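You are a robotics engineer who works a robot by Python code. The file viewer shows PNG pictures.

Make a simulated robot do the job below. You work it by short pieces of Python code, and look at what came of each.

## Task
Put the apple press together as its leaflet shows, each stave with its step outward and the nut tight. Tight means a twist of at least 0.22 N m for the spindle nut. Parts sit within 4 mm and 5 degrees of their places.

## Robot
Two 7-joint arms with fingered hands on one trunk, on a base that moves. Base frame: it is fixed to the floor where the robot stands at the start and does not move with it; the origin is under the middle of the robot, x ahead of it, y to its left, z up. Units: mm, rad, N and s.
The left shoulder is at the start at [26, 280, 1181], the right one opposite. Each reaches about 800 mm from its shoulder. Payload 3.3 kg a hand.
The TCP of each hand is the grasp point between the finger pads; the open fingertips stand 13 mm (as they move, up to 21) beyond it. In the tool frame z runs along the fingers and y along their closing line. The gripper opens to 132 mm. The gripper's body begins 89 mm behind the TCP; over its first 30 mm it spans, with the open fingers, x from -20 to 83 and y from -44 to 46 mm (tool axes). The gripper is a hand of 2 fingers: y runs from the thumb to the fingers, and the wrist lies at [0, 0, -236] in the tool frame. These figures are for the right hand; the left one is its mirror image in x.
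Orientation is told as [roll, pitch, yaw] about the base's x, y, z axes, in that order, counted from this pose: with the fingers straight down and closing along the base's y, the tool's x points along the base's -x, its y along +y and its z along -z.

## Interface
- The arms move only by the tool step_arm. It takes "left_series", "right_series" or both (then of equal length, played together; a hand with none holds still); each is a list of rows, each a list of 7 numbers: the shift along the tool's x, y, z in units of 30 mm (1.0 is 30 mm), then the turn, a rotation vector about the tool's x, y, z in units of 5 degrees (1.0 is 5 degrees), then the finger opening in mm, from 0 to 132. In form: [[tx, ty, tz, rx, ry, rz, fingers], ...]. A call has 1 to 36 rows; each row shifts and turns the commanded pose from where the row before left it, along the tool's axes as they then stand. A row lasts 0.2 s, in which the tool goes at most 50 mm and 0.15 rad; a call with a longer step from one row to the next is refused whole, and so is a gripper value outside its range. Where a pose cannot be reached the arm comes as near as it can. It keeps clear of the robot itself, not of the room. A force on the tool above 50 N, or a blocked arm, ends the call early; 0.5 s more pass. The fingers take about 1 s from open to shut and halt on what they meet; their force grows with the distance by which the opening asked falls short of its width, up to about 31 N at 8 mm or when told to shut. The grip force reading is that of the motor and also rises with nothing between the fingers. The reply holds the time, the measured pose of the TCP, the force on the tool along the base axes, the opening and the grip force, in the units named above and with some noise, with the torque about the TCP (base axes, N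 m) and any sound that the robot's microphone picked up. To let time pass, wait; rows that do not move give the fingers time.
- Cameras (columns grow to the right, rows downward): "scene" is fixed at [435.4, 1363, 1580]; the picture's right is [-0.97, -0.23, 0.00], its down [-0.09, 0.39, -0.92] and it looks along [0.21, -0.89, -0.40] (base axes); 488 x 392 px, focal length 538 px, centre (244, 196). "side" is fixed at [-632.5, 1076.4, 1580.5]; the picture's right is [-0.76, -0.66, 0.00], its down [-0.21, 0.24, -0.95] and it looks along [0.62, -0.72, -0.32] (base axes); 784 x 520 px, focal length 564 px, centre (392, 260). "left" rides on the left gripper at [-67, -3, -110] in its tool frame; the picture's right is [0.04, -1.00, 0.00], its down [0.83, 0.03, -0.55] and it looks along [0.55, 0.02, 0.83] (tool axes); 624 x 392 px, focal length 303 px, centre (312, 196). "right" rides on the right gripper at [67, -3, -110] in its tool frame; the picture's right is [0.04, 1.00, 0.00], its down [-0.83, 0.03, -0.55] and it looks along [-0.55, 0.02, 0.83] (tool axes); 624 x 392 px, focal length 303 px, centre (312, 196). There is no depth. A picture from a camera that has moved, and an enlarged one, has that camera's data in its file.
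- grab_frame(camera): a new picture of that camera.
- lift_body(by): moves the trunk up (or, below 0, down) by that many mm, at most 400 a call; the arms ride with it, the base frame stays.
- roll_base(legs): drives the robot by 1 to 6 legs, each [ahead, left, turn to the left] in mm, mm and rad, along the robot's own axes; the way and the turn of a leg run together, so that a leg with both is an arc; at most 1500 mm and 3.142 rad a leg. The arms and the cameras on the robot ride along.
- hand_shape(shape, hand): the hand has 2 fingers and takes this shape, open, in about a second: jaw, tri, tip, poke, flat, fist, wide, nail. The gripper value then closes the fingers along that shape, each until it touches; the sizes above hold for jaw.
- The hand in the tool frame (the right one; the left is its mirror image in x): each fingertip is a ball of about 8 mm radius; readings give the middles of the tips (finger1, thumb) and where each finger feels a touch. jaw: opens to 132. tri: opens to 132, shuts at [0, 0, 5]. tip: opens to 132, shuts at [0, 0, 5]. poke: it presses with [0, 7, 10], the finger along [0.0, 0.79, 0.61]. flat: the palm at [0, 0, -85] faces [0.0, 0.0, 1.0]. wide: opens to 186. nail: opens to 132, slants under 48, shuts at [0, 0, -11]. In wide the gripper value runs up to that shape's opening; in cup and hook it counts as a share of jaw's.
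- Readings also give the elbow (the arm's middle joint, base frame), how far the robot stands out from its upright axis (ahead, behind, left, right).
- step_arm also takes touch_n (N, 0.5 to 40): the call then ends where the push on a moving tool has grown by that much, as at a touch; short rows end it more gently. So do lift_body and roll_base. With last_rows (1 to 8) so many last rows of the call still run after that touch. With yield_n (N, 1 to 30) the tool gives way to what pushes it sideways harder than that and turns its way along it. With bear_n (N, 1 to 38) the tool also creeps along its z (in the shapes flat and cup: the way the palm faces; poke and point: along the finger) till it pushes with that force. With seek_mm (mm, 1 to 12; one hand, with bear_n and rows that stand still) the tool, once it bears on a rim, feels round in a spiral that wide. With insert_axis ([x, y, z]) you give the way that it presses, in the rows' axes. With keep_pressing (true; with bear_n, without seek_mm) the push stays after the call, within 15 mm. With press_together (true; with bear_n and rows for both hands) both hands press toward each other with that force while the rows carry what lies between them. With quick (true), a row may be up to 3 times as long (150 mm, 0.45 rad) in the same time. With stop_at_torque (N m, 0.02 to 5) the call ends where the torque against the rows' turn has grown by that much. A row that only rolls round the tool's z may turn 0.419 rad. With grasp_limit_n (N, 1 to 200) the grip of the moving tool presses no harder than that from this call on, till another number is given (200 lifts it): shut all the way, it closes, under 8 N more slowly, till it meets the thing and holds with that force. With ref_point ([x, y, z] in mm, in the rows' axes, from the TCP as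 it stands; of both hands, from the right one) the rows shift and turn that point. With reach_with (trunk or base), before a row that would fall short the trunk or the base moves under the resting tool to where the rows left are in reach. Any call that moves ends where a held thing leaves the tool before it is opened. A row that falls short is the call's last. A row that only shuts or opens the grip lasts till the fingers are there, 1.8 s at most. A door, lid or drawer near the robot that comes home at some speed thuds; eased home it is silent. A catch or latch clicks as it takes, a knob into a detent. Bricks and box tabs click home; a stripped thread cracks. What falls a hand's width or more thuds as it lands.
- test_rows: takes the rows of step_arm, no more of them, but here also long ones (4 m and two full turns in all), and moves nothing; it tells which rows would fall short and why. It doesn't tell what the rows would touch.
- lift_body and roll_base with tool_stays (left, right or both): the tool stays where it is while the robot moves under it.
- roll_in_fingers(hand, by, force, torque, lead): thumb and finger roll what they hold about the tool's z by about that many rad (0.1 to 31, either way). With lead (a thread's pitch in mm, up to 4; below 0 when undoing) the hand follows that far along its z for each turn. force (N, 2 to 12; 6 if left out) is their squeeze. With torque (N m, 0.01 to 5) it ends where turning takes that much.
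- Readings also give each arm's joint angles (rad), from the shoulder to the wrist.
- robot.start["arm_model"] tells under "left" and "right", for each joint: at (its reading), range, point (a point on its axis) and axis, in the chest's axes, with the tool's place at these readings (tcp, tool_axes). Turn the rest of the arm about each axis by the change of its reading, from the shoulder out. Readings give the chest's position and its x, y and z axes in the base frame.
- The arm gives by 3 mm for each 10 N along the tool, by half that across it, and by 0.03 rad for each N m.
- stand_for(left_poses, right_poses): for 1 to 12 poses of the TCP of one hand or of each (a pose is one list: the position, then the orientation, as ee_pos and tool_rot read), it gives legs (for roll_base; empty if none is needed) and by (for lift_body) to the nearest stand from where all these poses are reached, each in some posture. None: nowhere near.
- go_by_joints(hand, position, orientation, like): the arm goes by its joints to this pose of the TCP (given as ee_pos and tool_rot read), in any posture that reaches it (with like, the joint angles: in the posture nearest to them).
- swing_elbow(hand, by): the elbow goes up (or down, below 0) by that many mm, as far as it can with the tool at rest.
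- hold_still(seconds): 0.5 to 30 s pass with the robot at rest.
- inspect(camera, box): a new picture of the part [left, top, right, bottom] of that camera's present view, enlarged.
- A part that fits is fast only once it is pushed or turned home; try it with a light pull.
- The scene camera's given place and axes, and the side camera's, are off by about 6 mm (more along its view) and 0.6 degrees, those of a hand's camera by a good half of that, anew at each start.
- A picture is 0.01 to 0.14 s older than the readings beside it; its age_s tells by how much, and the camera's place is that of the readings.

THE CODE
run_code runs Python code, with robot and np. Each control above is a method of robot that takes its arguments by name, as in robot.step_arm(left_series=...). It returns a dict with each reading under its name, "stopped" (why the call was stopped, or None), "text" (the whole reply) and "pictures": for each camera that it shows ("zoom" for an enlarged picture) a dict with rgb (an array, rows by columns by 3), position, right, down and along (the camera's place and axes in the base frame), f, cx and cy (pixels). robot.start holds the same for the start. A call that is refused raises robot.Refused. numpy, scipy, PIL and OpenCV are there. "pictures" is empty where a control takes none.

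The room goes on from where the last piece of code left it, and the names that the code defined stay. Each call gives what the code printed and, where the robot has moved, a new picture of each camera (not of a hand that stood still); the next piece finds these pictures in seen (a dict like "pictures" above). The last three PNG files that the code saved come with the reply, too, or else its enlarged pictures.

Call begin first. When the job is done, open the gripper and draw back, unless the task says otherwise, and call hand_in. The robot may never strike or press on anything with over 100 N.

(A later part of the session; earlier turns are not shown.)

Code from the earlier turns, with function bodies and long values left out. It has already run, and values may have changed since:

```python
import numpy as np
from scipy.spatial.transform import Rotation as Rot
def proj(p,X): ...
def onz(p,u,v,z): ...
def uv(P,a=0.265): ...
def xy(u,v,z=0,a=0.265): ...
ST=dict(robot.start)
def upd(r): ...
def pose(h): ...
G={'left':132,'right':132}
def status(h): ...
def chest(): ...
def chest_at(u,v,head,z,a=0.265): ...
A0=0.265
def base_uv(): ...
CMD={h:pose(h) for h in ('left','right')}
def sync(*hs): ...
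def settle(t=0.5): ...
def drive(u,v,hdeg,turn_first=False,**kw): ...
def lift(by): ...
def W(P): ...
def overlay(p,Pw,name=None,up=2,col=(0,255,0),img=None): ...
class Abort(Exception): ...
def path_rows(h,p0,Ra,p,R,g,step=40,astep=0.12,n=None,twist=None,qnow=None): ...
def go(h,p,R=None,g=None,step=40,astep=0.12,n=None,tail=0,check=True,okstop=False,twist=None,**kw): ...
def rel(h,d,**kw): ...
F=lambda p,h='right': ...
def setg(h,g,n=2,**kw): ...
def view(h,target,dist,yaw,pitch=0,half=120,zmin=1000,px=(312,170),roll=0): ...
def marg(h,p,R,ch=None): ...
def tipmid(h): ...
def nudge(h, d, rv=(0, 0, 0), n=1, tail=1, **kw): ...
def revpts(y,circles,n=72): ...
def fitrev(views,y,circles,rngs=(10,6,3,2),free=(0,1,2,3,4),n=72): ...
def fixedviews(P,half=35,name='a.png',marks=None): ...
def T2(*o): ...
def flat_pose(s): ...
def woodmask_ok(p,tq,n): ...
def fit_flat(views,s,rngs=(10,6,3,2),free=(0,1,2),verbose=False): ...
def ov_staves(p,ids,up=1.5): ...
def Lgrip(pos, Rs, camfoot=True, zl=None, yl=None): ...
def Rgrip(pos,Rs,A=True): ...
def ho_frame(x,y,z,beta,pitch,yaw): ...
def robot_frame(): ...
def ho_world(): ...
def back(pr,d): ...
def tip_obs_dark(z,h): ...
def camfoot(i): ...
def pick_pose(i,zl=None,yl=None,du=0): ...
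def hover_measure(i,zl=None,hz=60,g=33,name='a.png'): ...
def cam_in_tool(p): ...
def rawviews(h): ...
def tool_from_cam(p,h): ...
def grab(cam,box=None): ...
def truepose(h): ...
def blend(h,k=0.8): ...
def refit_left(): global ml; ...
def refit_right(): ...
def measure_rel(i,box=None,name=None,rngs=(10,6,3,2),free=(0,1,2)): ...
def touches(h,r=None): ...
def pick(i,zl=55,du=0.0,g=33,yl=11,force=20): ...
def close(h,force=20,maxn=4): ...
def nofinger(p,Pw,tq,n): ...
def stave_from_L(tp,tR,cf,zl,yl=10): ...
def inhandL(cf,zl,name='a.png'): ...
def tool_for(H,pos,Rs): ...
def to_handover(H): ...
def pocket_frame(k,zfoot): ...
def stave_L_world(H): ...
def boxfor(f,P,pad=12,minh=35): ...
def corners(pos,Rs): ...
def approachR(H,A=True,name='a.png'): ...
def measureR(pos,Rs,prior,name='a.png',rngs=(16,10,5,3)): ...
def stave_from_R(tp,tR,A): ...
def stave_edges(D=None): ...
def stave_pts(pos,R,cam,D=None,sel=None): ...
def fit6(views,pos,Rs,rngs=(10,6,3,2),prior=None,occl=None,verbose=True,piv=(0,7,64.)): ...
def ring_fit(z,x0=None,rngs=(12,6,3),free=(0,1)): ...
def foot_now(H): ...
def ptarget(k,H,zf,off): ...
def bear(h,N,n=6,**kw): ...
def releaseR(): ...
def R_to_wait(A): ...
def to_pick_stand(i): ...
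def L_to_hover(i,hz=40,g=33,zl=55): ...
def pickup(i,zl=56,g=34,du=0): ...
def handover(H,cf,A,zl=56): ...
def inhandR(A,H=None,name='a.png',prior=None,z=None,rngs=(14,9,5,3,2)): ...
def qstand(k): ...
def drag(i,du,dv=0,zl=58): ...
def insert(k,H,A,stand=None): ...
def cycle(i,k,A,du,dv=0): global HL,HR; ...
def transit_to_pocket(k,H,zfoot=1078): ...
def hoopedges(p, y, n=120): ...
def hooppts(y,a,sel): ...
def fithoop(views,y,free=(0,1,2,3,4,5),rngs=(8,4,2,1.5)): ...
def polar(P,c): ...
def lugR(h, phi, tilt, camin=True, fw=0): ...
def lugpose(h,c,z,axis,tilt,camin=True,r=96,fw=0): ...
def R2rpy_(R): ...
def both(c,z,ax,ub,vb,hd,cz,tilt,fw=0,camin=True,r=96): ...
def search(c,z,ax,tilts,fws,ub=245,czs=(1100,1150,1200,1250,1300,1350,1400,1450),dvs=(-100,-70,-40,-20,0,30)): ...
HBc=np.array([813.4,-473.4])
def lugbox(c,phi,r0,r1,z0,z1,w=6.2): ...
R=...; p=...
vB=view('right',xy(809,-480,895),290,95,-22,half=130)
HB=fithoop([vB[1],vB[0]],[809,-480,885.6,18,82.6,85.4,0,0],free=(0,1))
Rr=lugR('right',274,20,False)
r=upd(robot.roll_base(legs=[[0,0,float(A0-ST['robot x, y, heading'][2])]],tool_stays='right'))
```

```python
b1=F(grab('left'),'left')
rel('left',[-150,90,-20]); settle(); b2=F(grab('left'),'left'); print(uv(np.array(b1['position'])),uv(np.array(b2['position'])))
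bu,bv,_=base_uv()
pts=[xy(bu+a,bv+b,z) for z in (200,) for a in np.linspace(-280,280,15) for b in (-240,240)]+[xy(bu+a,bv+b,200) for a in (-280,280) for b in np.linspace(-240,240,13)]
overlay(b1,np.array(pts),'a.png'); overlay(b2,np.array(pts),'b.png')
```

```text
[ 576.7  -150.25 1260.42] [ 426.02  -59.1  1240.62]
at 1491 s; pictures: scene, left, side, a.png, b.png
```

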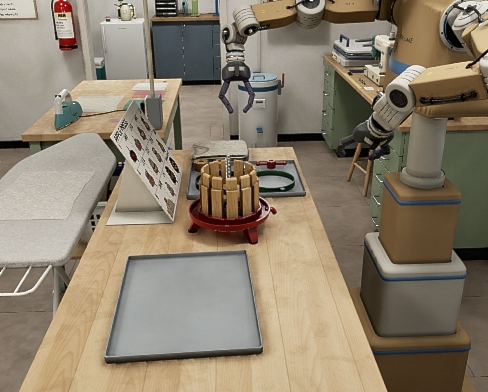

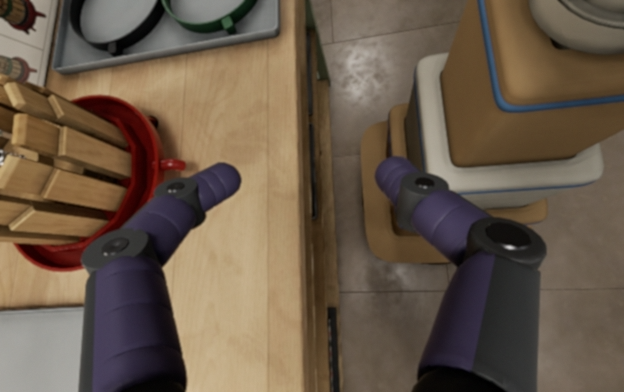

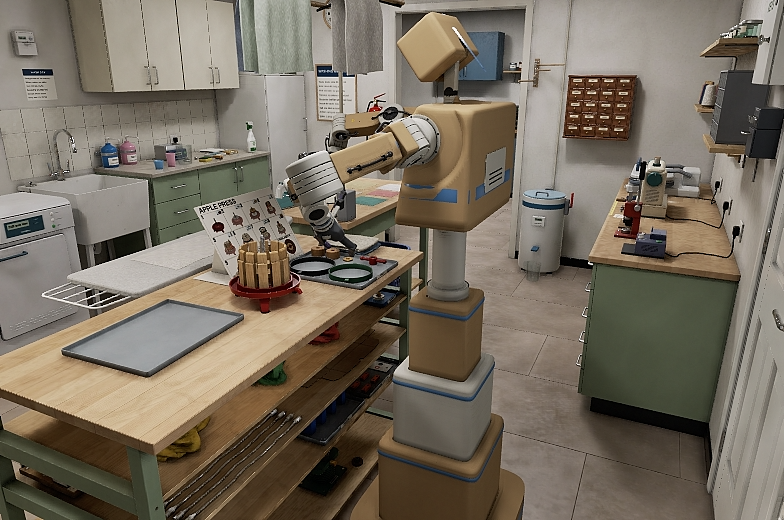

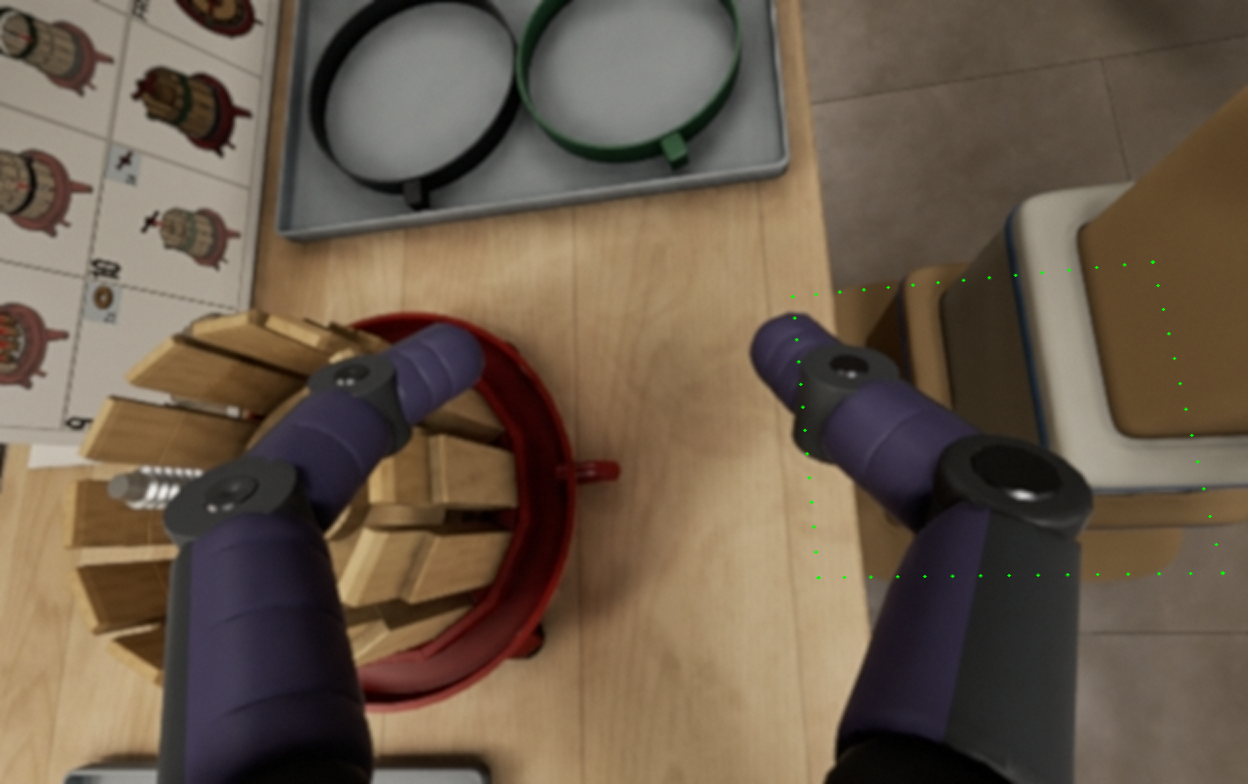

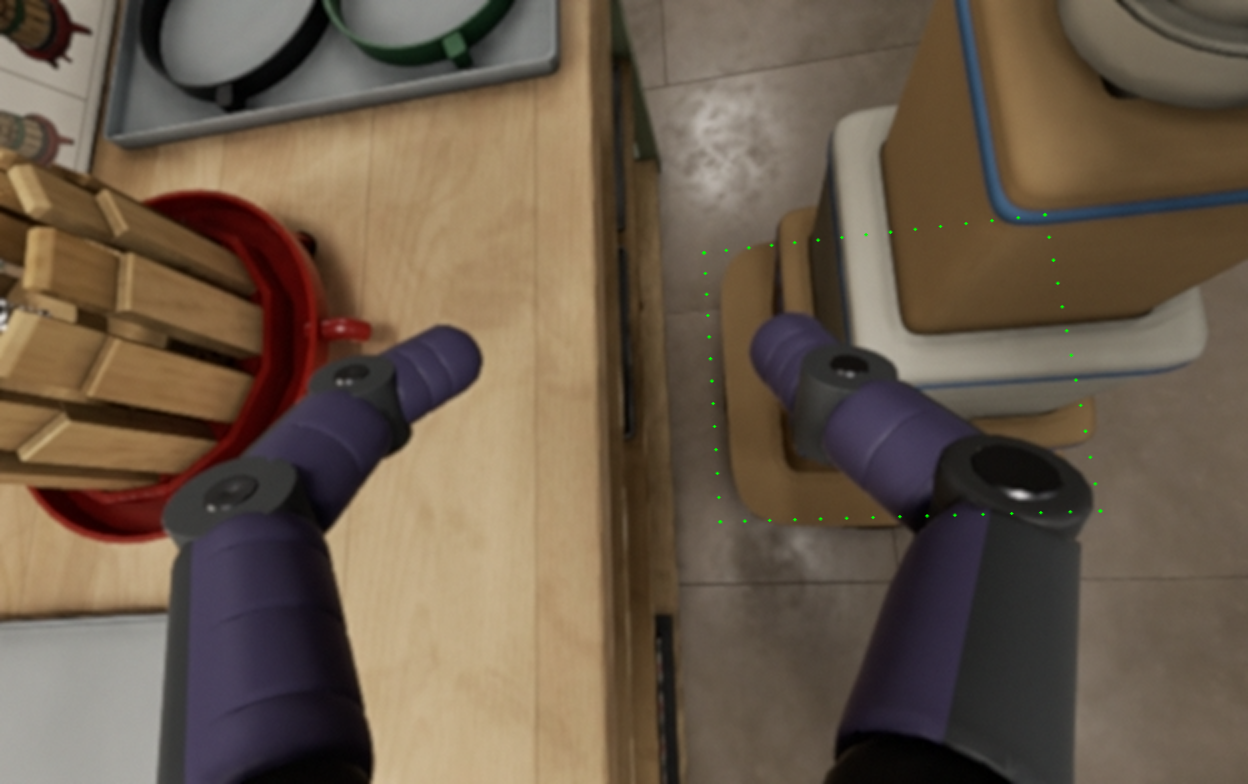

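```python
print(uv(onz(b2,655/2,160/2,200)),uv(onz(b2,672/2,400/2,200)),uv(onz(b2,728/2,400/2,200)))
drive(200,-478,0); drive(245,-478,0)
TILT=33; FW=3
for h in ('left','right'):
    p,R=lugpose(h,(790,-480),1110,94,TILT,True,115,FW); print(h,marg(h,p,R))
p,R=lugpose('right',(770,-500),1130,94,TILT,True,125,FW); go('right',p,R,g=26); status('right')
p,R=lugpose('left',(770,-460),1130,94,TILT,True,125,FW); go('left',p,R,g=26); status('left')
```

```text
[ 555.85 -731.44  200.  ] [ 544.51 -261.63  200.  ] [ 447.86 -255.11  200.  ]
base [ 201.32 -478.43   -0.11]
base [ 245.79 -476.09   -0.17]
left (np.float64(0.64), array([ 1.58,  0.3 , -1.92,  0.94, -0.79,  0.57,  2.49]))
right (np.float64(0.37), array([ 1.54,  0.05, -2.19,  0.42, -0.75,  1.01,  2.32]))
right pos [ 914.6 -405.1 1132.8] rot [0.069, 0.576, -1.199] F [0.8, 0.5, -0.2] M [-0.01, -0.01, 0.03] w 25.2 gf 0.1 q [ 1.54  0.05 -1.79  0.18 -1.36  0.78  1.69]
left pos [ 821.9 -123.6 1134.3] rot [0.067, -0.578, -1.273] F [-0.1, 0.1, -0.1] M [-0.01, 0.02, 0.01] w 26.9 gf 0.0 q [ 1.43  0.46 -1.4   1.08 -1.2   0.26  2.25]
at 1505 s; pictures: scene, right, left, side
```

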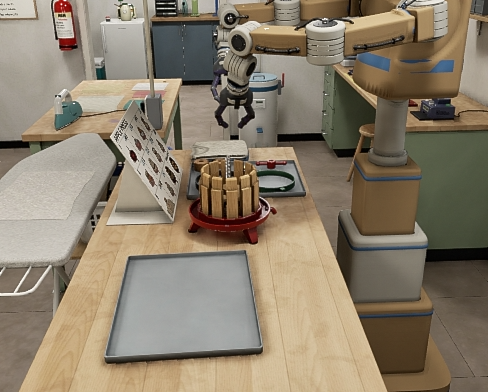

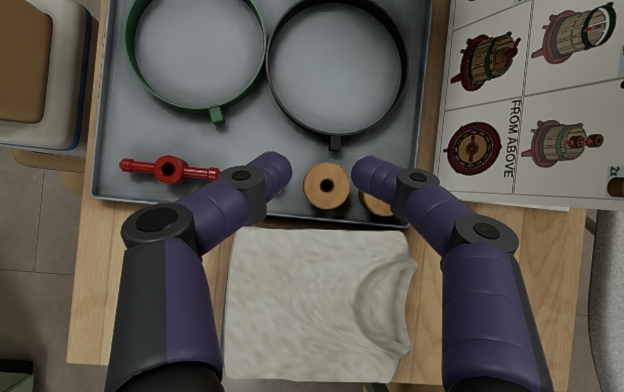

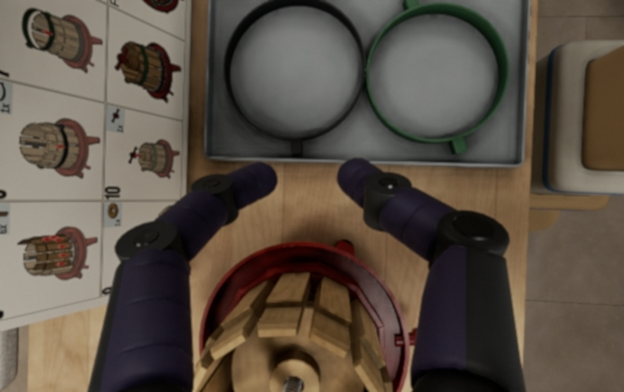

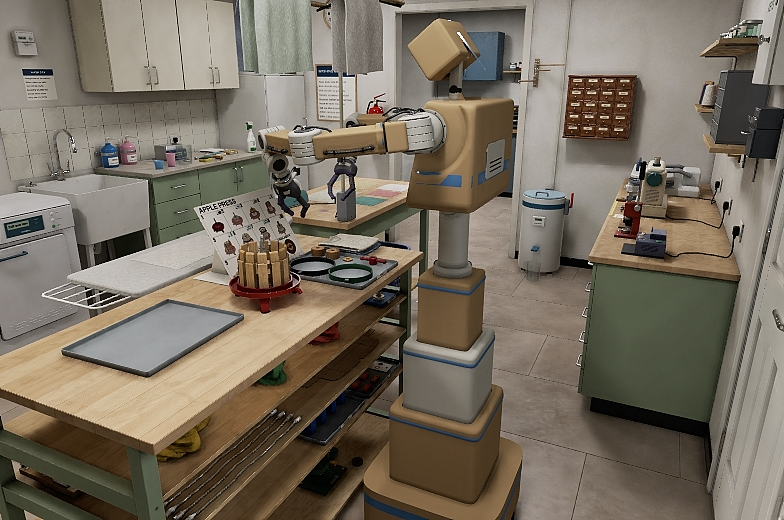

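```python
fr=F(grab('right')); c=proj(fr,xy(803,-480,895)); zr=F(grab('right',[c[0]-130,max(0,c[1]-65),c[0]+130,max(0,c[1]-65)+163]))
fl=F(grab('left'),'left'); c=proj(fl,xy(803,-480,895)); zl=F(grab('left',[c[0]-130,max(0,c[1]-65),c[0]+130,max(0,c[1]-65)+163]),'left')
Ha=fithoop([zr],HB,free=(0,1)); Hb=fithoop([zl],HB,free=(0,1))
print([polar(onz(vB[1],a/2,b/2,902),HB) for a,b in [(655,70),(737,72),(597,660),(647,662)]])
overlay(zr,np.vstack([lugbox(Ha,274,85.3,101,887,902),hooppts(Ha,*hoopedges(zr,Ha))[0]]),'a.png')
overlay(zl,np.vstack([lugbox(Hb,94,85.3,101,887,902),hooppts(Hb,*hoopedges(zl,Hb))[0]]),'b.png')
bu,bv,_=base_uv()
for cz in (1150,1200,1250):
    ch=chest_at(bu,bv,A0,cz)
    for fw in (3,6):
        print(cz,fw,'L',[marg('left',*lugpose('left',HB,896,94,t,True,95.5,fw),ch)[0] for t in (12,15,18)],'R',[marg('right',*lugpose('right',HB,896,94,t,True,95.5,fw),ch)[0] for t in (20,26,33)])
```

```text
hoop [ 802.35 -479.    885.6    18.     82.6    85.4 ] [0. 0.] 114 0.68
hoop [ 805.47 -480.13  885.6    18.     82.6    85.4 ] [0. 0.] 174 0.25
[array([ 85.4, 278. , 902. ]), array([ 85.9, 269.6, 902. ]), array([101.5,  90.3, 902. ]), array([101.4,  97.8, 902. ])]
1150 3 L [np.float64(0.2), np.float64(0.25), np.float64(0.33)] R [np.float64(0.24), np.float64(0.27), np.float64(0.28)]
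1150 6 L [np.float64(0.29), np.float64(0.36), np.float64(0.42)] R [np.float64(0.26), np.float64(0.37), np.float64(0.45)]
1200 3 L [np.float64(0.22), np.float64(0.25), np.float64(0.32)] R [np.float64(0.24), np.float64(0.26), np.float64(0.27)]
1200 6 L [np.float64(0.29), np.float64(0.35), np.float64(0.42)] R [np.float64(0.28), np.float64(0.35), np.float64(0.4)]
1250 3 L [np.float64(0.23), np.float64(0.24), np.float64(0.28)] R [np.float64(0.22), np.float64(0.23), None]
1250 6 L [np.float64(0.26), np.float64(0.32), np.float64(0.38)] R [np.float64(0.26), np.float64(0.27), np.float64(0.28)]
at 1505 s; pictures: a.png, b.png
```

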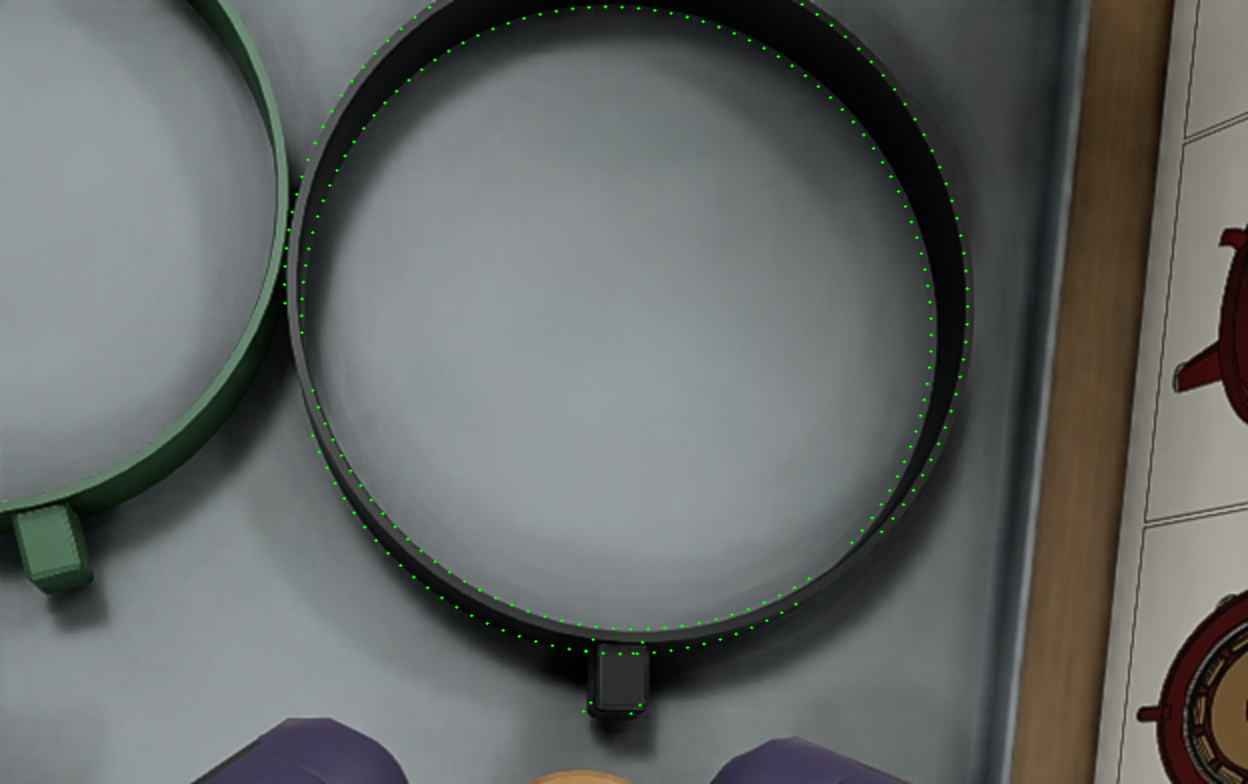

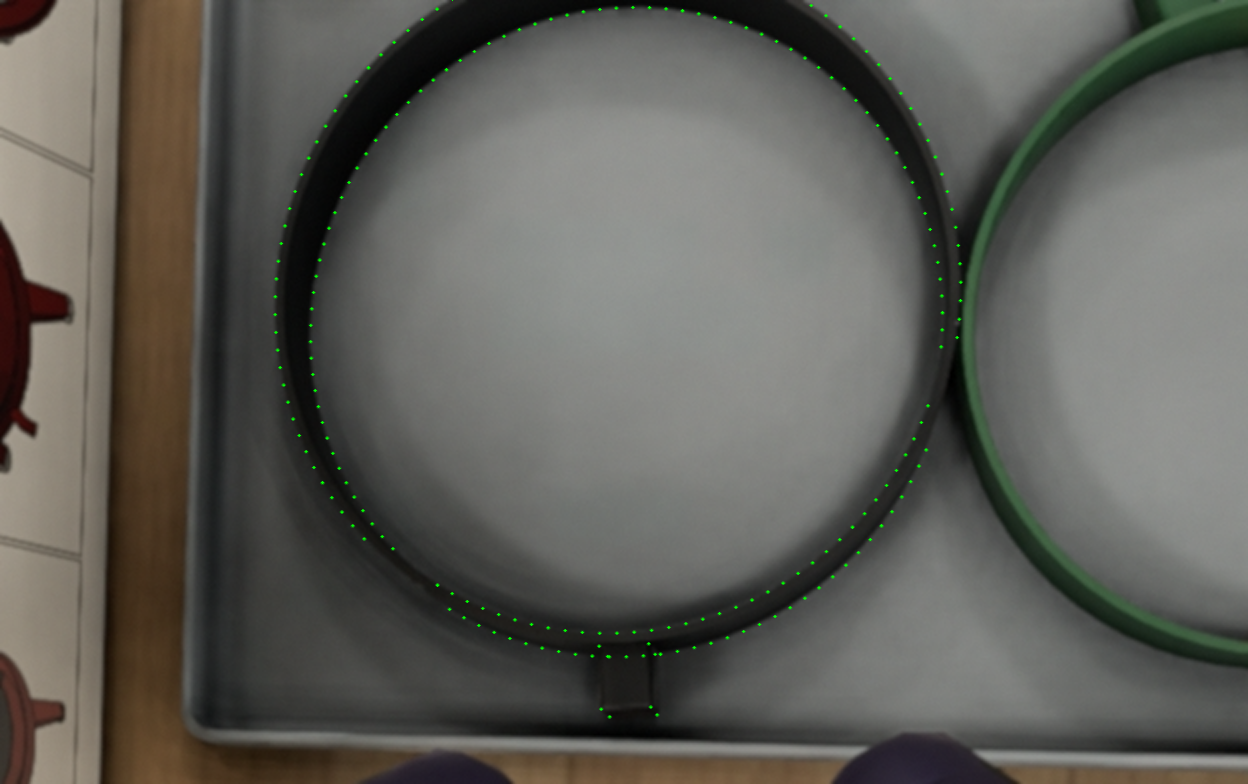

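```python
HBc=np.array([804.3,-480.3]); FW=5; TL={'left':15,'right':28}
def go2(T,step=20,astep=0.06,n=None,tail=0,check=True,**kw):
    if n is None: n=max(len(path_rows(h,*CMD[h],*T[h],G[h],step,astep,None,0)) for h in T)
    S={h+'_series':path_rows(h,*CMD[h],*T[h],G[h],n=n,twist=0)+[[0,0,0,0,0,0,float(G[h])]]*tail for h in T}
    if check:
        t=robot.test_rows(**S)['text']
        if t.count('every row is in reach')<1 or 'short' in t: raise Abort(t)
    r=upd(robot.step_arm(**S,**kw))
    for h in T: CMD[h]=T[h]
    if r['stopped'] or 'out of reach' in r['text']: sync()
    return r
def hoopT(c,z,ax,rr=95.5,tl=None,fw=None):
    tl=tl or TL
    return {h:lugpose(h,c,z,ax,tl[h],True,rr,FW if fw is None else fw) for h in ('left','right')}
r=go2(hoopT((790,-480),1120,94),step=30); print(robot.test_rows(left_series=[[0,0,0,0,0,0,26]],right_series=[[0,0,0,0,0,0,26]])['text'])
lift(-110); status('left'); status('right')
r=upd(robot.lift_body(by=-90,tool_stays='both')); settle(); sync(); print(chest()[0],r['stopped']); status('left'); status('right'); print(tipmid('left'),tipmid('right'),uv(np.array(ST['left_elbow'])))
```

```text
every row is in reach
left fingertips at the last pose, as now bent (base frame): [[877.0, -161.0, 1122.0], [836.0, -175.0, 1120.0]]
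right fingertips at the last pose, as now bent (base frame): [[936.0, -343.0, 1121.0], [897.0, -357.0, 1117.0]]
left pos [ 857.  -166.1 1015.8] rot [0.092, -0.263, -1.265] F [0.2, 0.6, 0.0] M [-0.01, -0.01, 0.0] w 27.0 gf 0.1 q [ 1.51 -0.06 -1.29  0.38 -1.41 -0.1   2.03]
right pos [ 919.2 -352.5 1013.9] rot [0.101, 0.493, -1.188] F [0.6, 0.0, 0.2] M [-0.01, -0.01, 0.01] w 25.2 gf 0.1 q [ 1.56  0.03 -1.86  0.44 -1.11  0.67  2.06]
[ 371.5 -392.3 1227.6] None
left pos [ 855.1 -167.  1016.1] rot [0.094, -0.263, -1.265] F [-0.3, 0.0, 0.2] M [-0.01, 0.01, 0.03] w 27.0 gf 0.1 q [ 1.78 -0.03 -1.6   0.57 -1.47  0.28  2.26]
right pos [ 920.1 -351.7 1014.2] rot [0.102, 0.49, -1.19] F [0.5, -0.4, -1.0] M [0.02, 0.04, -0.01] w 25.2 gf 0.0 q [ 1.77  0.04 -1.83  0.49 -1.28  0.72  2.06]
[ 782.03 -386.4  1011.29] [ 796.1  -578.02 1009.81] [ 557.68 -234.76 1282.  ]
at 1513 s; pictures: scene, right, left, side
```

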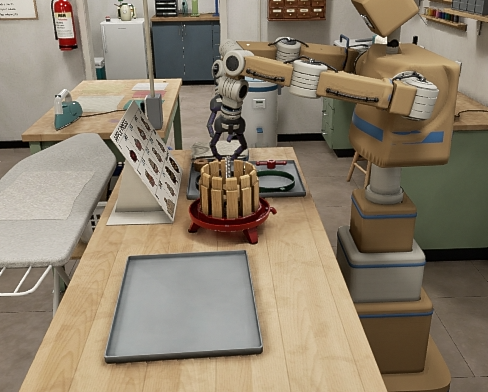

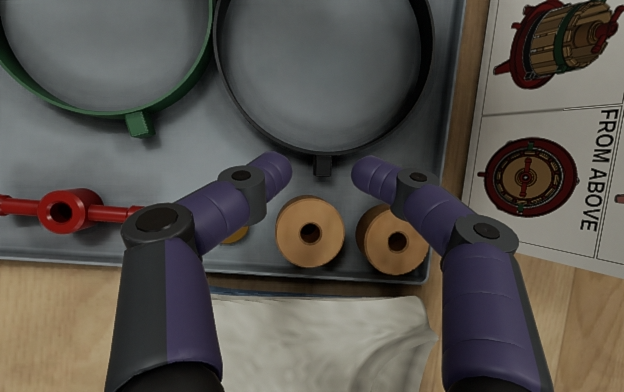

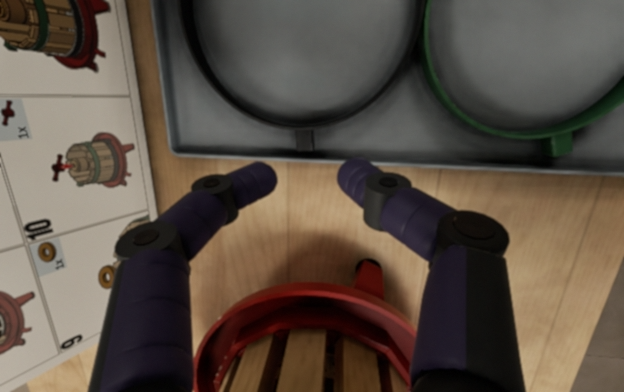

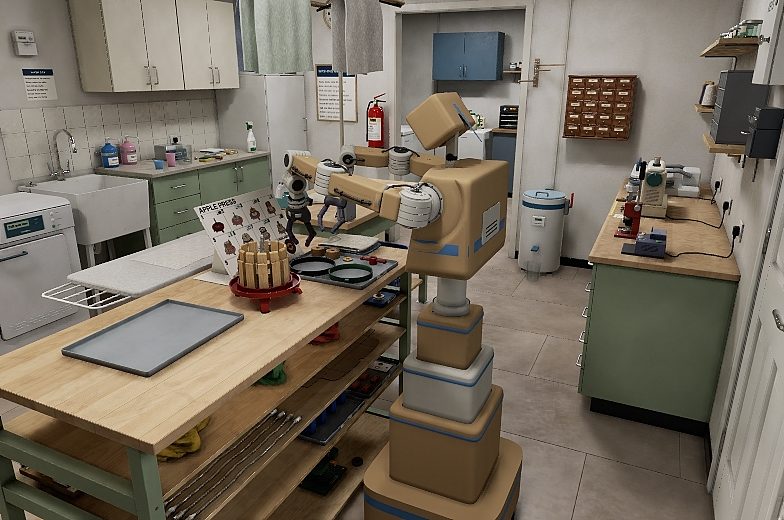

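```python
for h in ('left','right'): print(h,blend(h))
r=go2(hoopT(HBc,960,94),step=15); settle(); status('left'); status('right')
for h in ('left','right'): print(h,blend(h))
r=go2(hoopT(HBc,920,94),step=10,touch_n=5); settle(); status('left'); status('right')
ims=[]
for h in ('left','right'):
    f=F(grab(h),h); p=pose(h)[0]; c=proj(f,p); z=F(grab(h,[c[0]-100,c[1]-63,c[0]+100,c[1]+63]),h)
    Hh=fithoop([f],np.r_[HBc,HB[2:]],free=(0,1),rngs=(4,2))
    tp,tR=truepose(h); print(h,'tip true',uv(tp+tR[:,2]*5),'cmd',uv(CMD[h][0]+CMD[h][1][:,2]*5))
    overlay(z,np.vstack([lugbox(HBc,94 if h=='left' else 274,85.3,101.5,887,902,6.5),hooppts(np.r_[HBc,HB[2:]],*hoopedges(z,HB))[0]]),h+'.png')
```

```text
left [ 1.19 -1.01 -0.55]
right [ 0.03 -0.55  0.27]
left pos [ 869.3 -159.9  963.4] rot [0.092, -0.261, -1.256] F [-0.8, 0.2, 0.1] M [-0.04, 0.03, 0.01] w 27.0 gf 0.1 q [ 1.72 -0.06 -1.91  0.57 -1.23  0.5   2.37]
right pos [ 932.5 -346.2  964.4] rot [0.097, 0.483, -1.189] F [0.3, 0.0, -1.0] M [0.01, 0.04, 0.03] w 25.2 gf 0.2 q [ 1.67 -0.04 -2.13  0.39 -0.99  0.93  2.23]
left [ 1.53  1.44 -0.51]
right [-0.63 -0.08  0.33]
left pos [ 869.7 -162.6  923.2] rot [0.092, -0.261, -1.256] F [0.4, -0.5, -0.2] M [0.01, -0.02, 0.04] w 27.0 gf 0.0 q [ 1.64 -0.08 -1.93  0.53 -1.16  0.47  2.36]
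right pos [ 932.7 -344.8  923. ] rot [0.104, 0.49, -1.185] F [-0.2, -0.4, 0.6] M [0.02, -0.02, 0.0] w 25.2 gf 0.0 q [ 1.58 -0.04 -2.13  0.37 -0.92  0.9   2.23]
hoop [ 806.37 -480.27  885.6    18.     82.6    85.4 ] [0. 0.] 52 0.15
left tip true [ 799.92 -386.03  919.23] cmd [ 797.64 -385.03  920.  ]
hoop [ 803.13 -479.72  885.6    18.     82.6    85.4 ] [0. 0.] 29 0.38
right tip true [ 810.06 -575.88  919.2 ] cmd [ 810.96 -575.57  920.  ]
at 1519 s; pictures: scene, right, left, side, left.png, right.png
```

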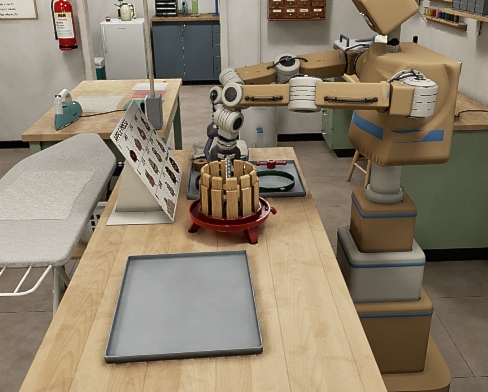

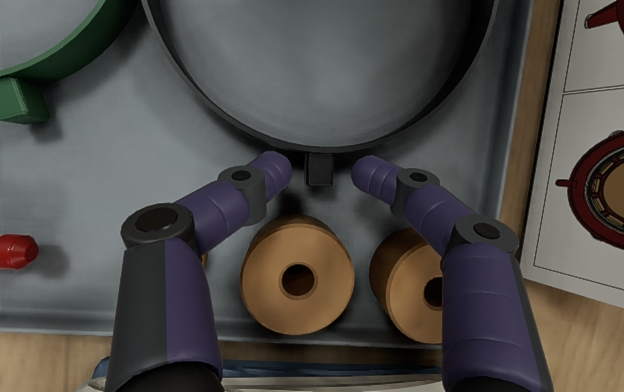

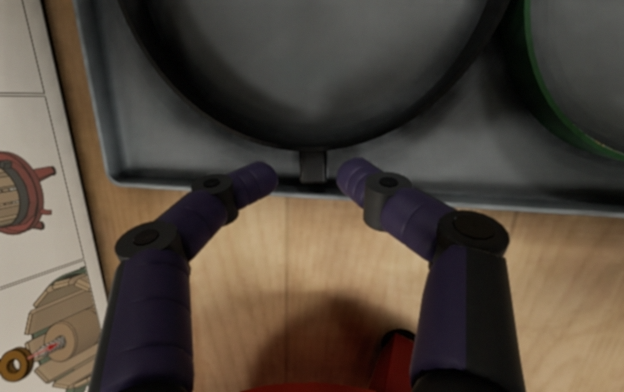

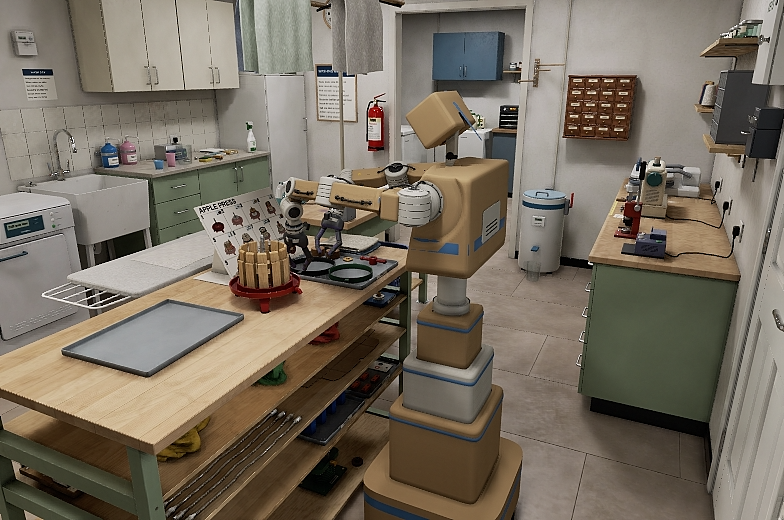

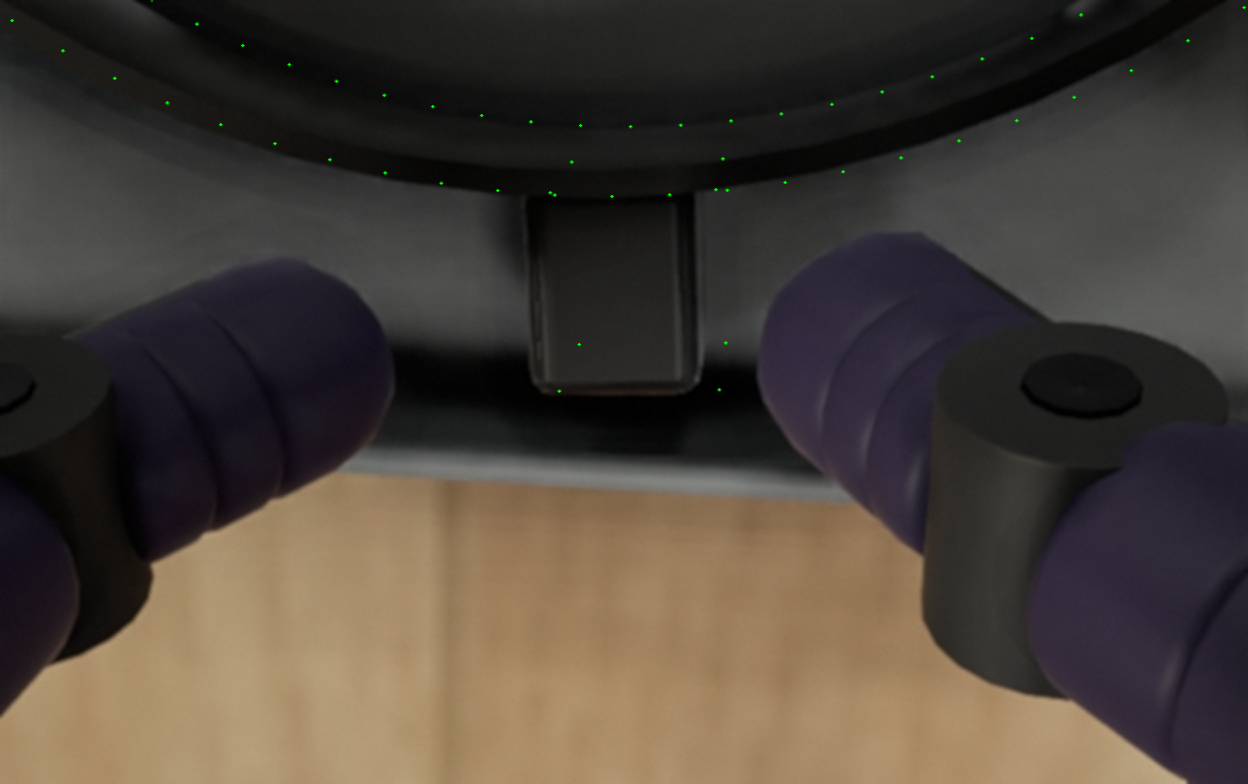

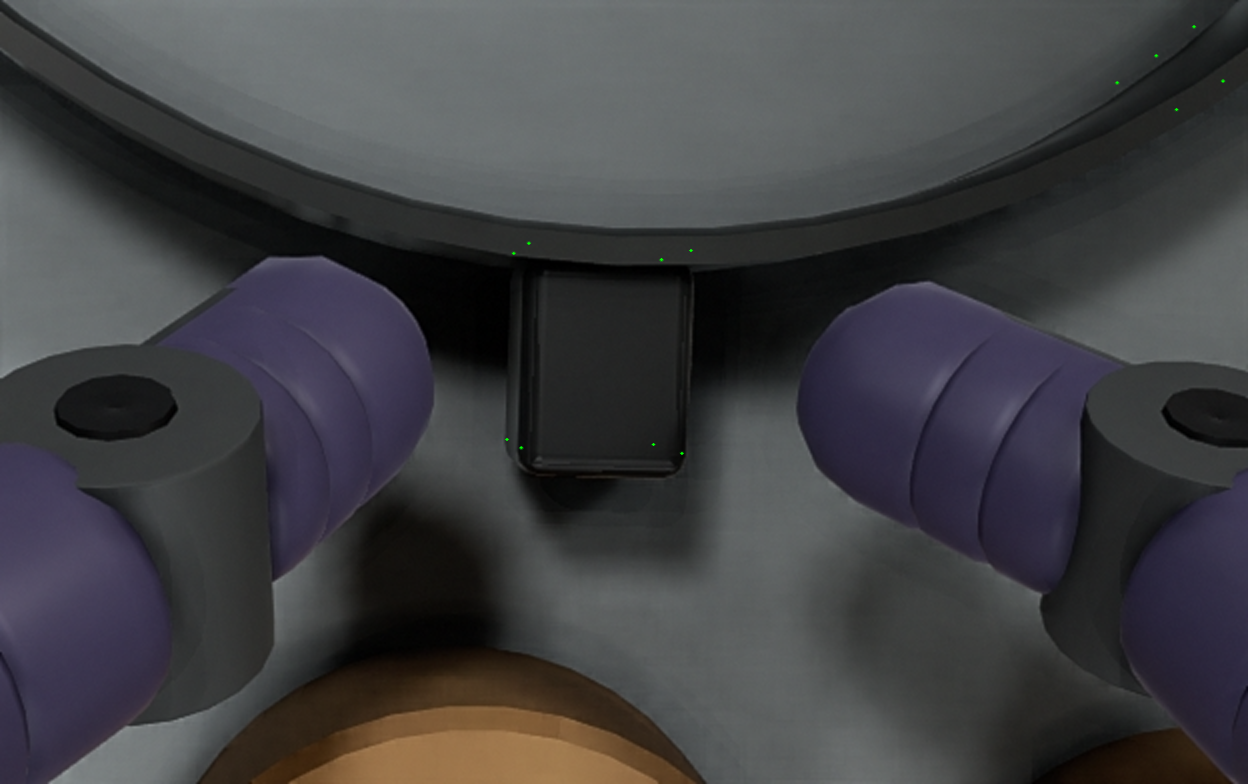

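```python
def rel2(d,dl=(0,0,0),dr=(0,0,0),**kw):
    return go2({'left':(CMD['left'][0]+W(np.add(d,dl)),CMD['left'][1]),'right':(CMD['right'][0]+W(np.add(d,dr)),CMD['right'][1])},**kw)
def set2(g,n=2,**kw):
    G['left']=G['right']=g; return upd(robot.step_arm(left_series=[[0,0,0,0,0,0,float(g)]]*n,right_series=[[0,0,0,0,0,0,float(g)]]*n,**kw))
def mean2(t=0.8):
    r=settle(t); a=uv(np.array(r['left_mean force'])).round(2); b=uv(np.array(r['right_mean force'])).round(2); print('FL',a,'FR',b,'sum',(a+b).round(2),'w',ST['left_width'],ST['right_width']); return a,b
r=rel2([0,0,-22.7],dl=(0,0.6,0),dr=(1.2,-1,0),step=6,touch_n=4); print(r['stopped'],tipmid('left'),tipmid('right'))
F0=mean2()
r=set2(0,3,grasp_limit_n=20); r=set2(0,2); print(touches('left',r),touches('right',r),ST['left_gripper_force'],ST['right_gripper_force']); mean2()
r=rel2([1.5,0,12],step=3,check=False); mean2(); print(tipmid('left'),tipmid('right'))
```

```text
None [ 797.49 -385.19  895.89] [ 809.87 -574.19  896.51]
FL [-0.22 -0.25 -0.07] FR [-0.64  0.06  2.03] sum [-0.86 -0.19  1.96] w 27.0 26.0
['left_touch: [[-0.5, 7.4, 4.1], [0.1, -8.3, 3.7]]'] ['right_touch: [[0.5, 7.8, 5.0], [-0.1, -7.5, 4.8]]'] 20.6 9.0
FL [ 0.29 -0.23  0.11] FR [-0.22  0.36 -0.39] sum [ 0.07  0.13 -0.28] w 10.9 10.5
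FL [ 0.07 -2.73 -1.44] FR [-0.    2.85 -1.01] sum [ 0.07  0.12 -2.45] w 10.8 10.5
[ 798.89 -384.96  910.59] [ 812.17 -574.92  907.91]
at 1526 s; pictures: scene, right, left, side
```

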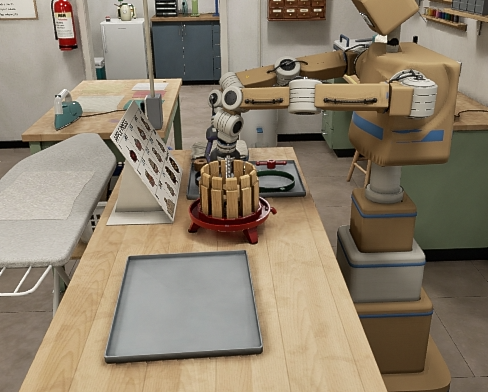

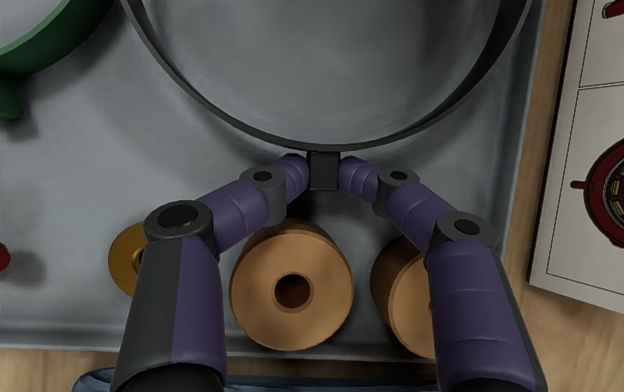

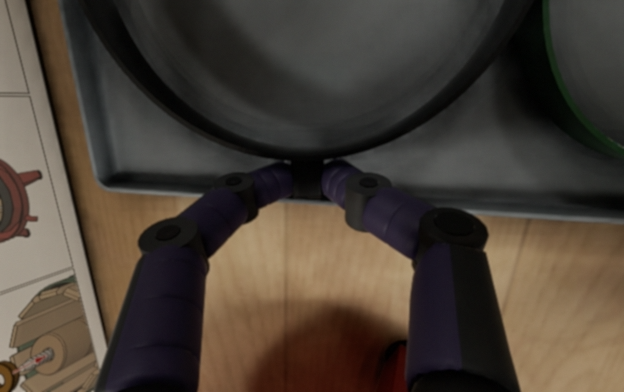

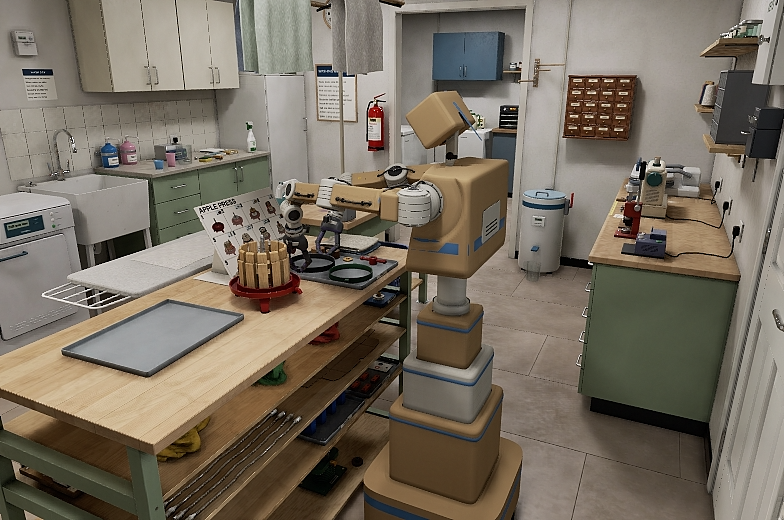

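```python
status('left'); status('right')
r=rel2([0,0,18],dl=(0,-0.5,0),dr=(0,0.5,0),step=5,check=False); mean2()
r=rel2([-28,0,15],step=6); mean2(); status('left'); status('right'); print(touches('left',r),touches('right',r))
```

```text
left pos [ 871.  -161.2  915.4] rot [0.091, -0.262, -1.257] F [-0.1, -2.5, -1.8] M [-0.01, -0.02, 0.01] w 10.8 gf 19.7 q [ 1.61 -0.09 -1.94  0.49 -1.14  0.48  2.35]
right pos [ 934.8 -344.5  912.3] rot [0.103, 0.49, -1.184] F [-1.0, 2.9, -1.4] M [0.03, 0.05, -0.01] w 10.5 gf 19.6 q [ 1.55 -0.06 -2.2   0.34 -0.81  0.94  2.31]
FL [ 0.15 -2.39 -1.64] FR [-0.21  1.94 -1.36] sum [-0.06 -0.45 -3.  ] w 10.8 10.5
FL [ 0.18 -3.92 -1.37] FR [-0.62  4.24 -0.98] sum [-0.44  0.32 -2.35] w 10.8 10.4
left pos [ 842.2 -169.8  948.2] rot [0.093, -0.258, -1.257] F [1.0, -3.7, -1.7] M [0.0, 0.0, 0.0] w 10.8 gf 19.8 q [ 1.66  0.12 -1.68  0.93 -1.27  0.2   2.48]
right pos [ 906.7 -351.5  944.2] rot [0.105, 0.49, -1.183] F [-2.3, 4.4, -1.7] M [0.0, 0.01, 0.02] w 10.4 gf 20.4 q [ 1.57  0.14 -1.59  0.66 -1.24  0.41  2.05]
['left_touch: [[0.1, 5.8, 3.4], [0.4, -8.4, 4.7]]'] ['right_touch: [[-0.2, 7.3, 3.7], [-0.1, -6.4, 4.1]]']
at 1531 s; pictures: scene, right, left, side
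```

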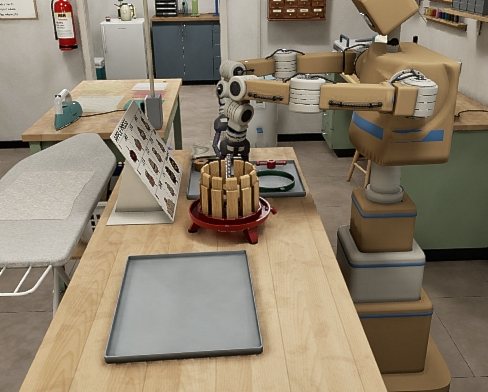

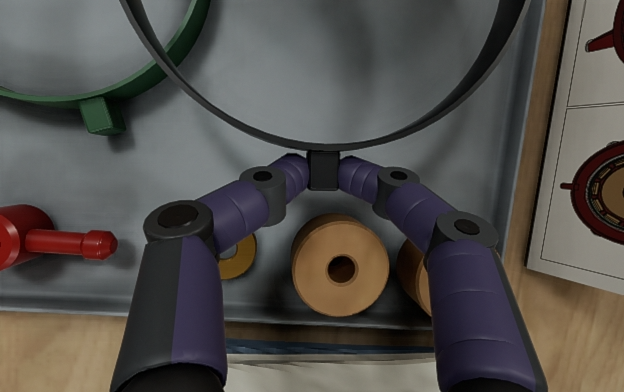

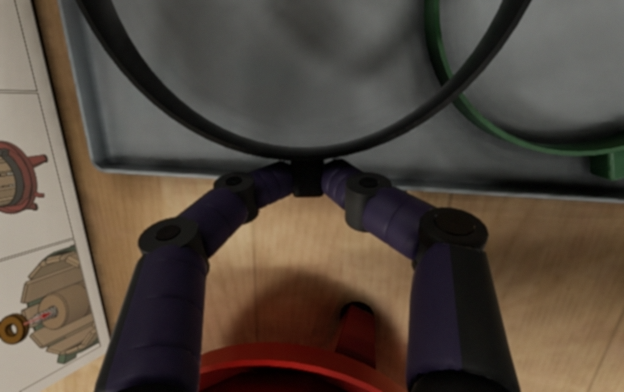

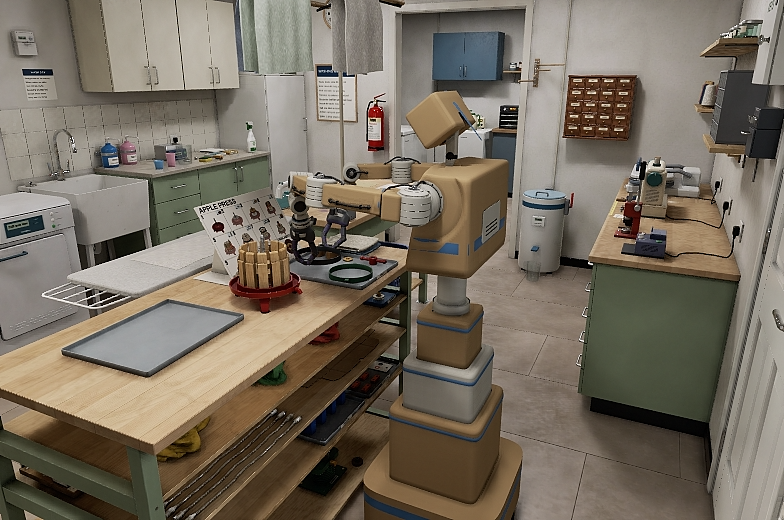

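```python
def relax(target=0.7,k=3.0,maxit=3):
    for i in range(maxit):
        a,b=mean2()
        tl=CMD['left'][0]+CMD['left'][1][:,2]*5; tr=CMD['right'][0]+CMD['right'][1][:,2]*5
        e=uv(tl-tr); e/=np.linalg.norm(e); comp=(a-b)@e/2
        if abs(comp-target)<1.2: return
        d=np.clip((target-comp)/k,-2,2)/2
        rel2([0,0,0],dl=-e*d,dr=e*d,n=1,check=False)
    mean2()
def lift2(by):
    old={h:CMD[h] for h in CMD}; c0=chest()[0]
    r=upd(robot.lift_body(by=float(by))); settle(); sync(); print(r['stopped'],chest()[0]-c0); return r
relax()
lift2(60); relax()
h='left'; p0,Ra=CMD[h]; tip=p0+Ra[:,2]*4.5
yax=Ra[:,1]; 
for s in (1,-1):
    Rn=Rot.from_rotvec(yax*s*np.radians(13)).as_matrix()@Ra
    if abs(Rn[2,2])<abs(Ra[2,2]): break
print(uv(Rn[:,2]))
r=go(h,tip-Rn[:,2]*4.5,Rn,astep=0.025,touch_n=8); print(r['stopped']); relax(); status('left'); status('right'); print(touches('left',r),touches('right',r),tipmid('left'),tipmid('right'))
```

```text
FL [ 0.38 -4.13 -1.22] FR [-0.38  4.61 -1.09] sum [ 0.    0.48 -2.31] w 10.8 10.4
FL [ 0.5  -1.93 -1.35] FR [-0.58  1.86 -1.06] sum [-0.08 -0.07 -2.41] w 10.8 10.5
FL [ 0.53 -0.48 -1.08] FR [-0.3   0.79 -1.13] sum [ 0.23  0.31 -2.21] w 10.8 10.0
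FL [-0.14  1.43 -1.04] FR [ 0.19 -1.51 -1.54] sum [ 0.05 -0.08 -2.58] w 10.8 10.0
None [-3.4  0.1 59.7]
FL [-0.1   2.23 -1.22] FR [ 0.16 -2.08 -1.17] sum [ 0.06  0.15 -2.39] w 10.8 10.2
FL [-0.43  2.39 -0.8 ] FR [ 0.01 -2.63 -0.93] sum [-0.42 -0.24 -1.73] w 10.8 10.2
FL [-0.11  2.58 -1.5 ] FR [ 0.42 -2.61 -1.22] sum [ 0.31 -0.03 -2.72] w 10.8 10.2
FL [-0.29  1.74 -1.41] FR [ 0.18 -1.52 -1.38] sum [-0.11  0.22 -2.79] w 10.8 10.7
[ 0.11 -0.46 -0.88]
None
FL [ 0.45 -0.42 -1.84] FR [-0.37  0.47 -0.59] sum [ 0.08  0.05 -2.43] w 10.8 10.9
left pos [ 844.3 -168.  1007.3] rot [0.096, -0.48, -1.276] F [0.3, -0.2, -1.9] M [0.1, 0.05, 0.02] w 10.8 gf 20.2 q [ 1.46  0.28 -1.37  0.98 -1.25  0.11  2.31]
right pos [ 909.1 -350.5 1005.7] rot [0.103, 0.488, -1.186] F [-1.2, 1.1, 0.0] M [0.01, 0.0, -0.02] w 10.9 gf 9.2 q [ 1.54  0.08 -1.55  0.5  -1.28  0.4   1.94]
['left_touch: [[-0.1, 5.7, 4.3], [-0.7, -7.8, 4.2]]'] ['right_touch: [[0.2, 7.0, 4.7], [0.4, -6.9, 5.4]]'] [ 771.37 -385.55 1002.89] [ 785.8  -573.99 1001.31]
at 1546 s; pictures: scene, right, left, side
```

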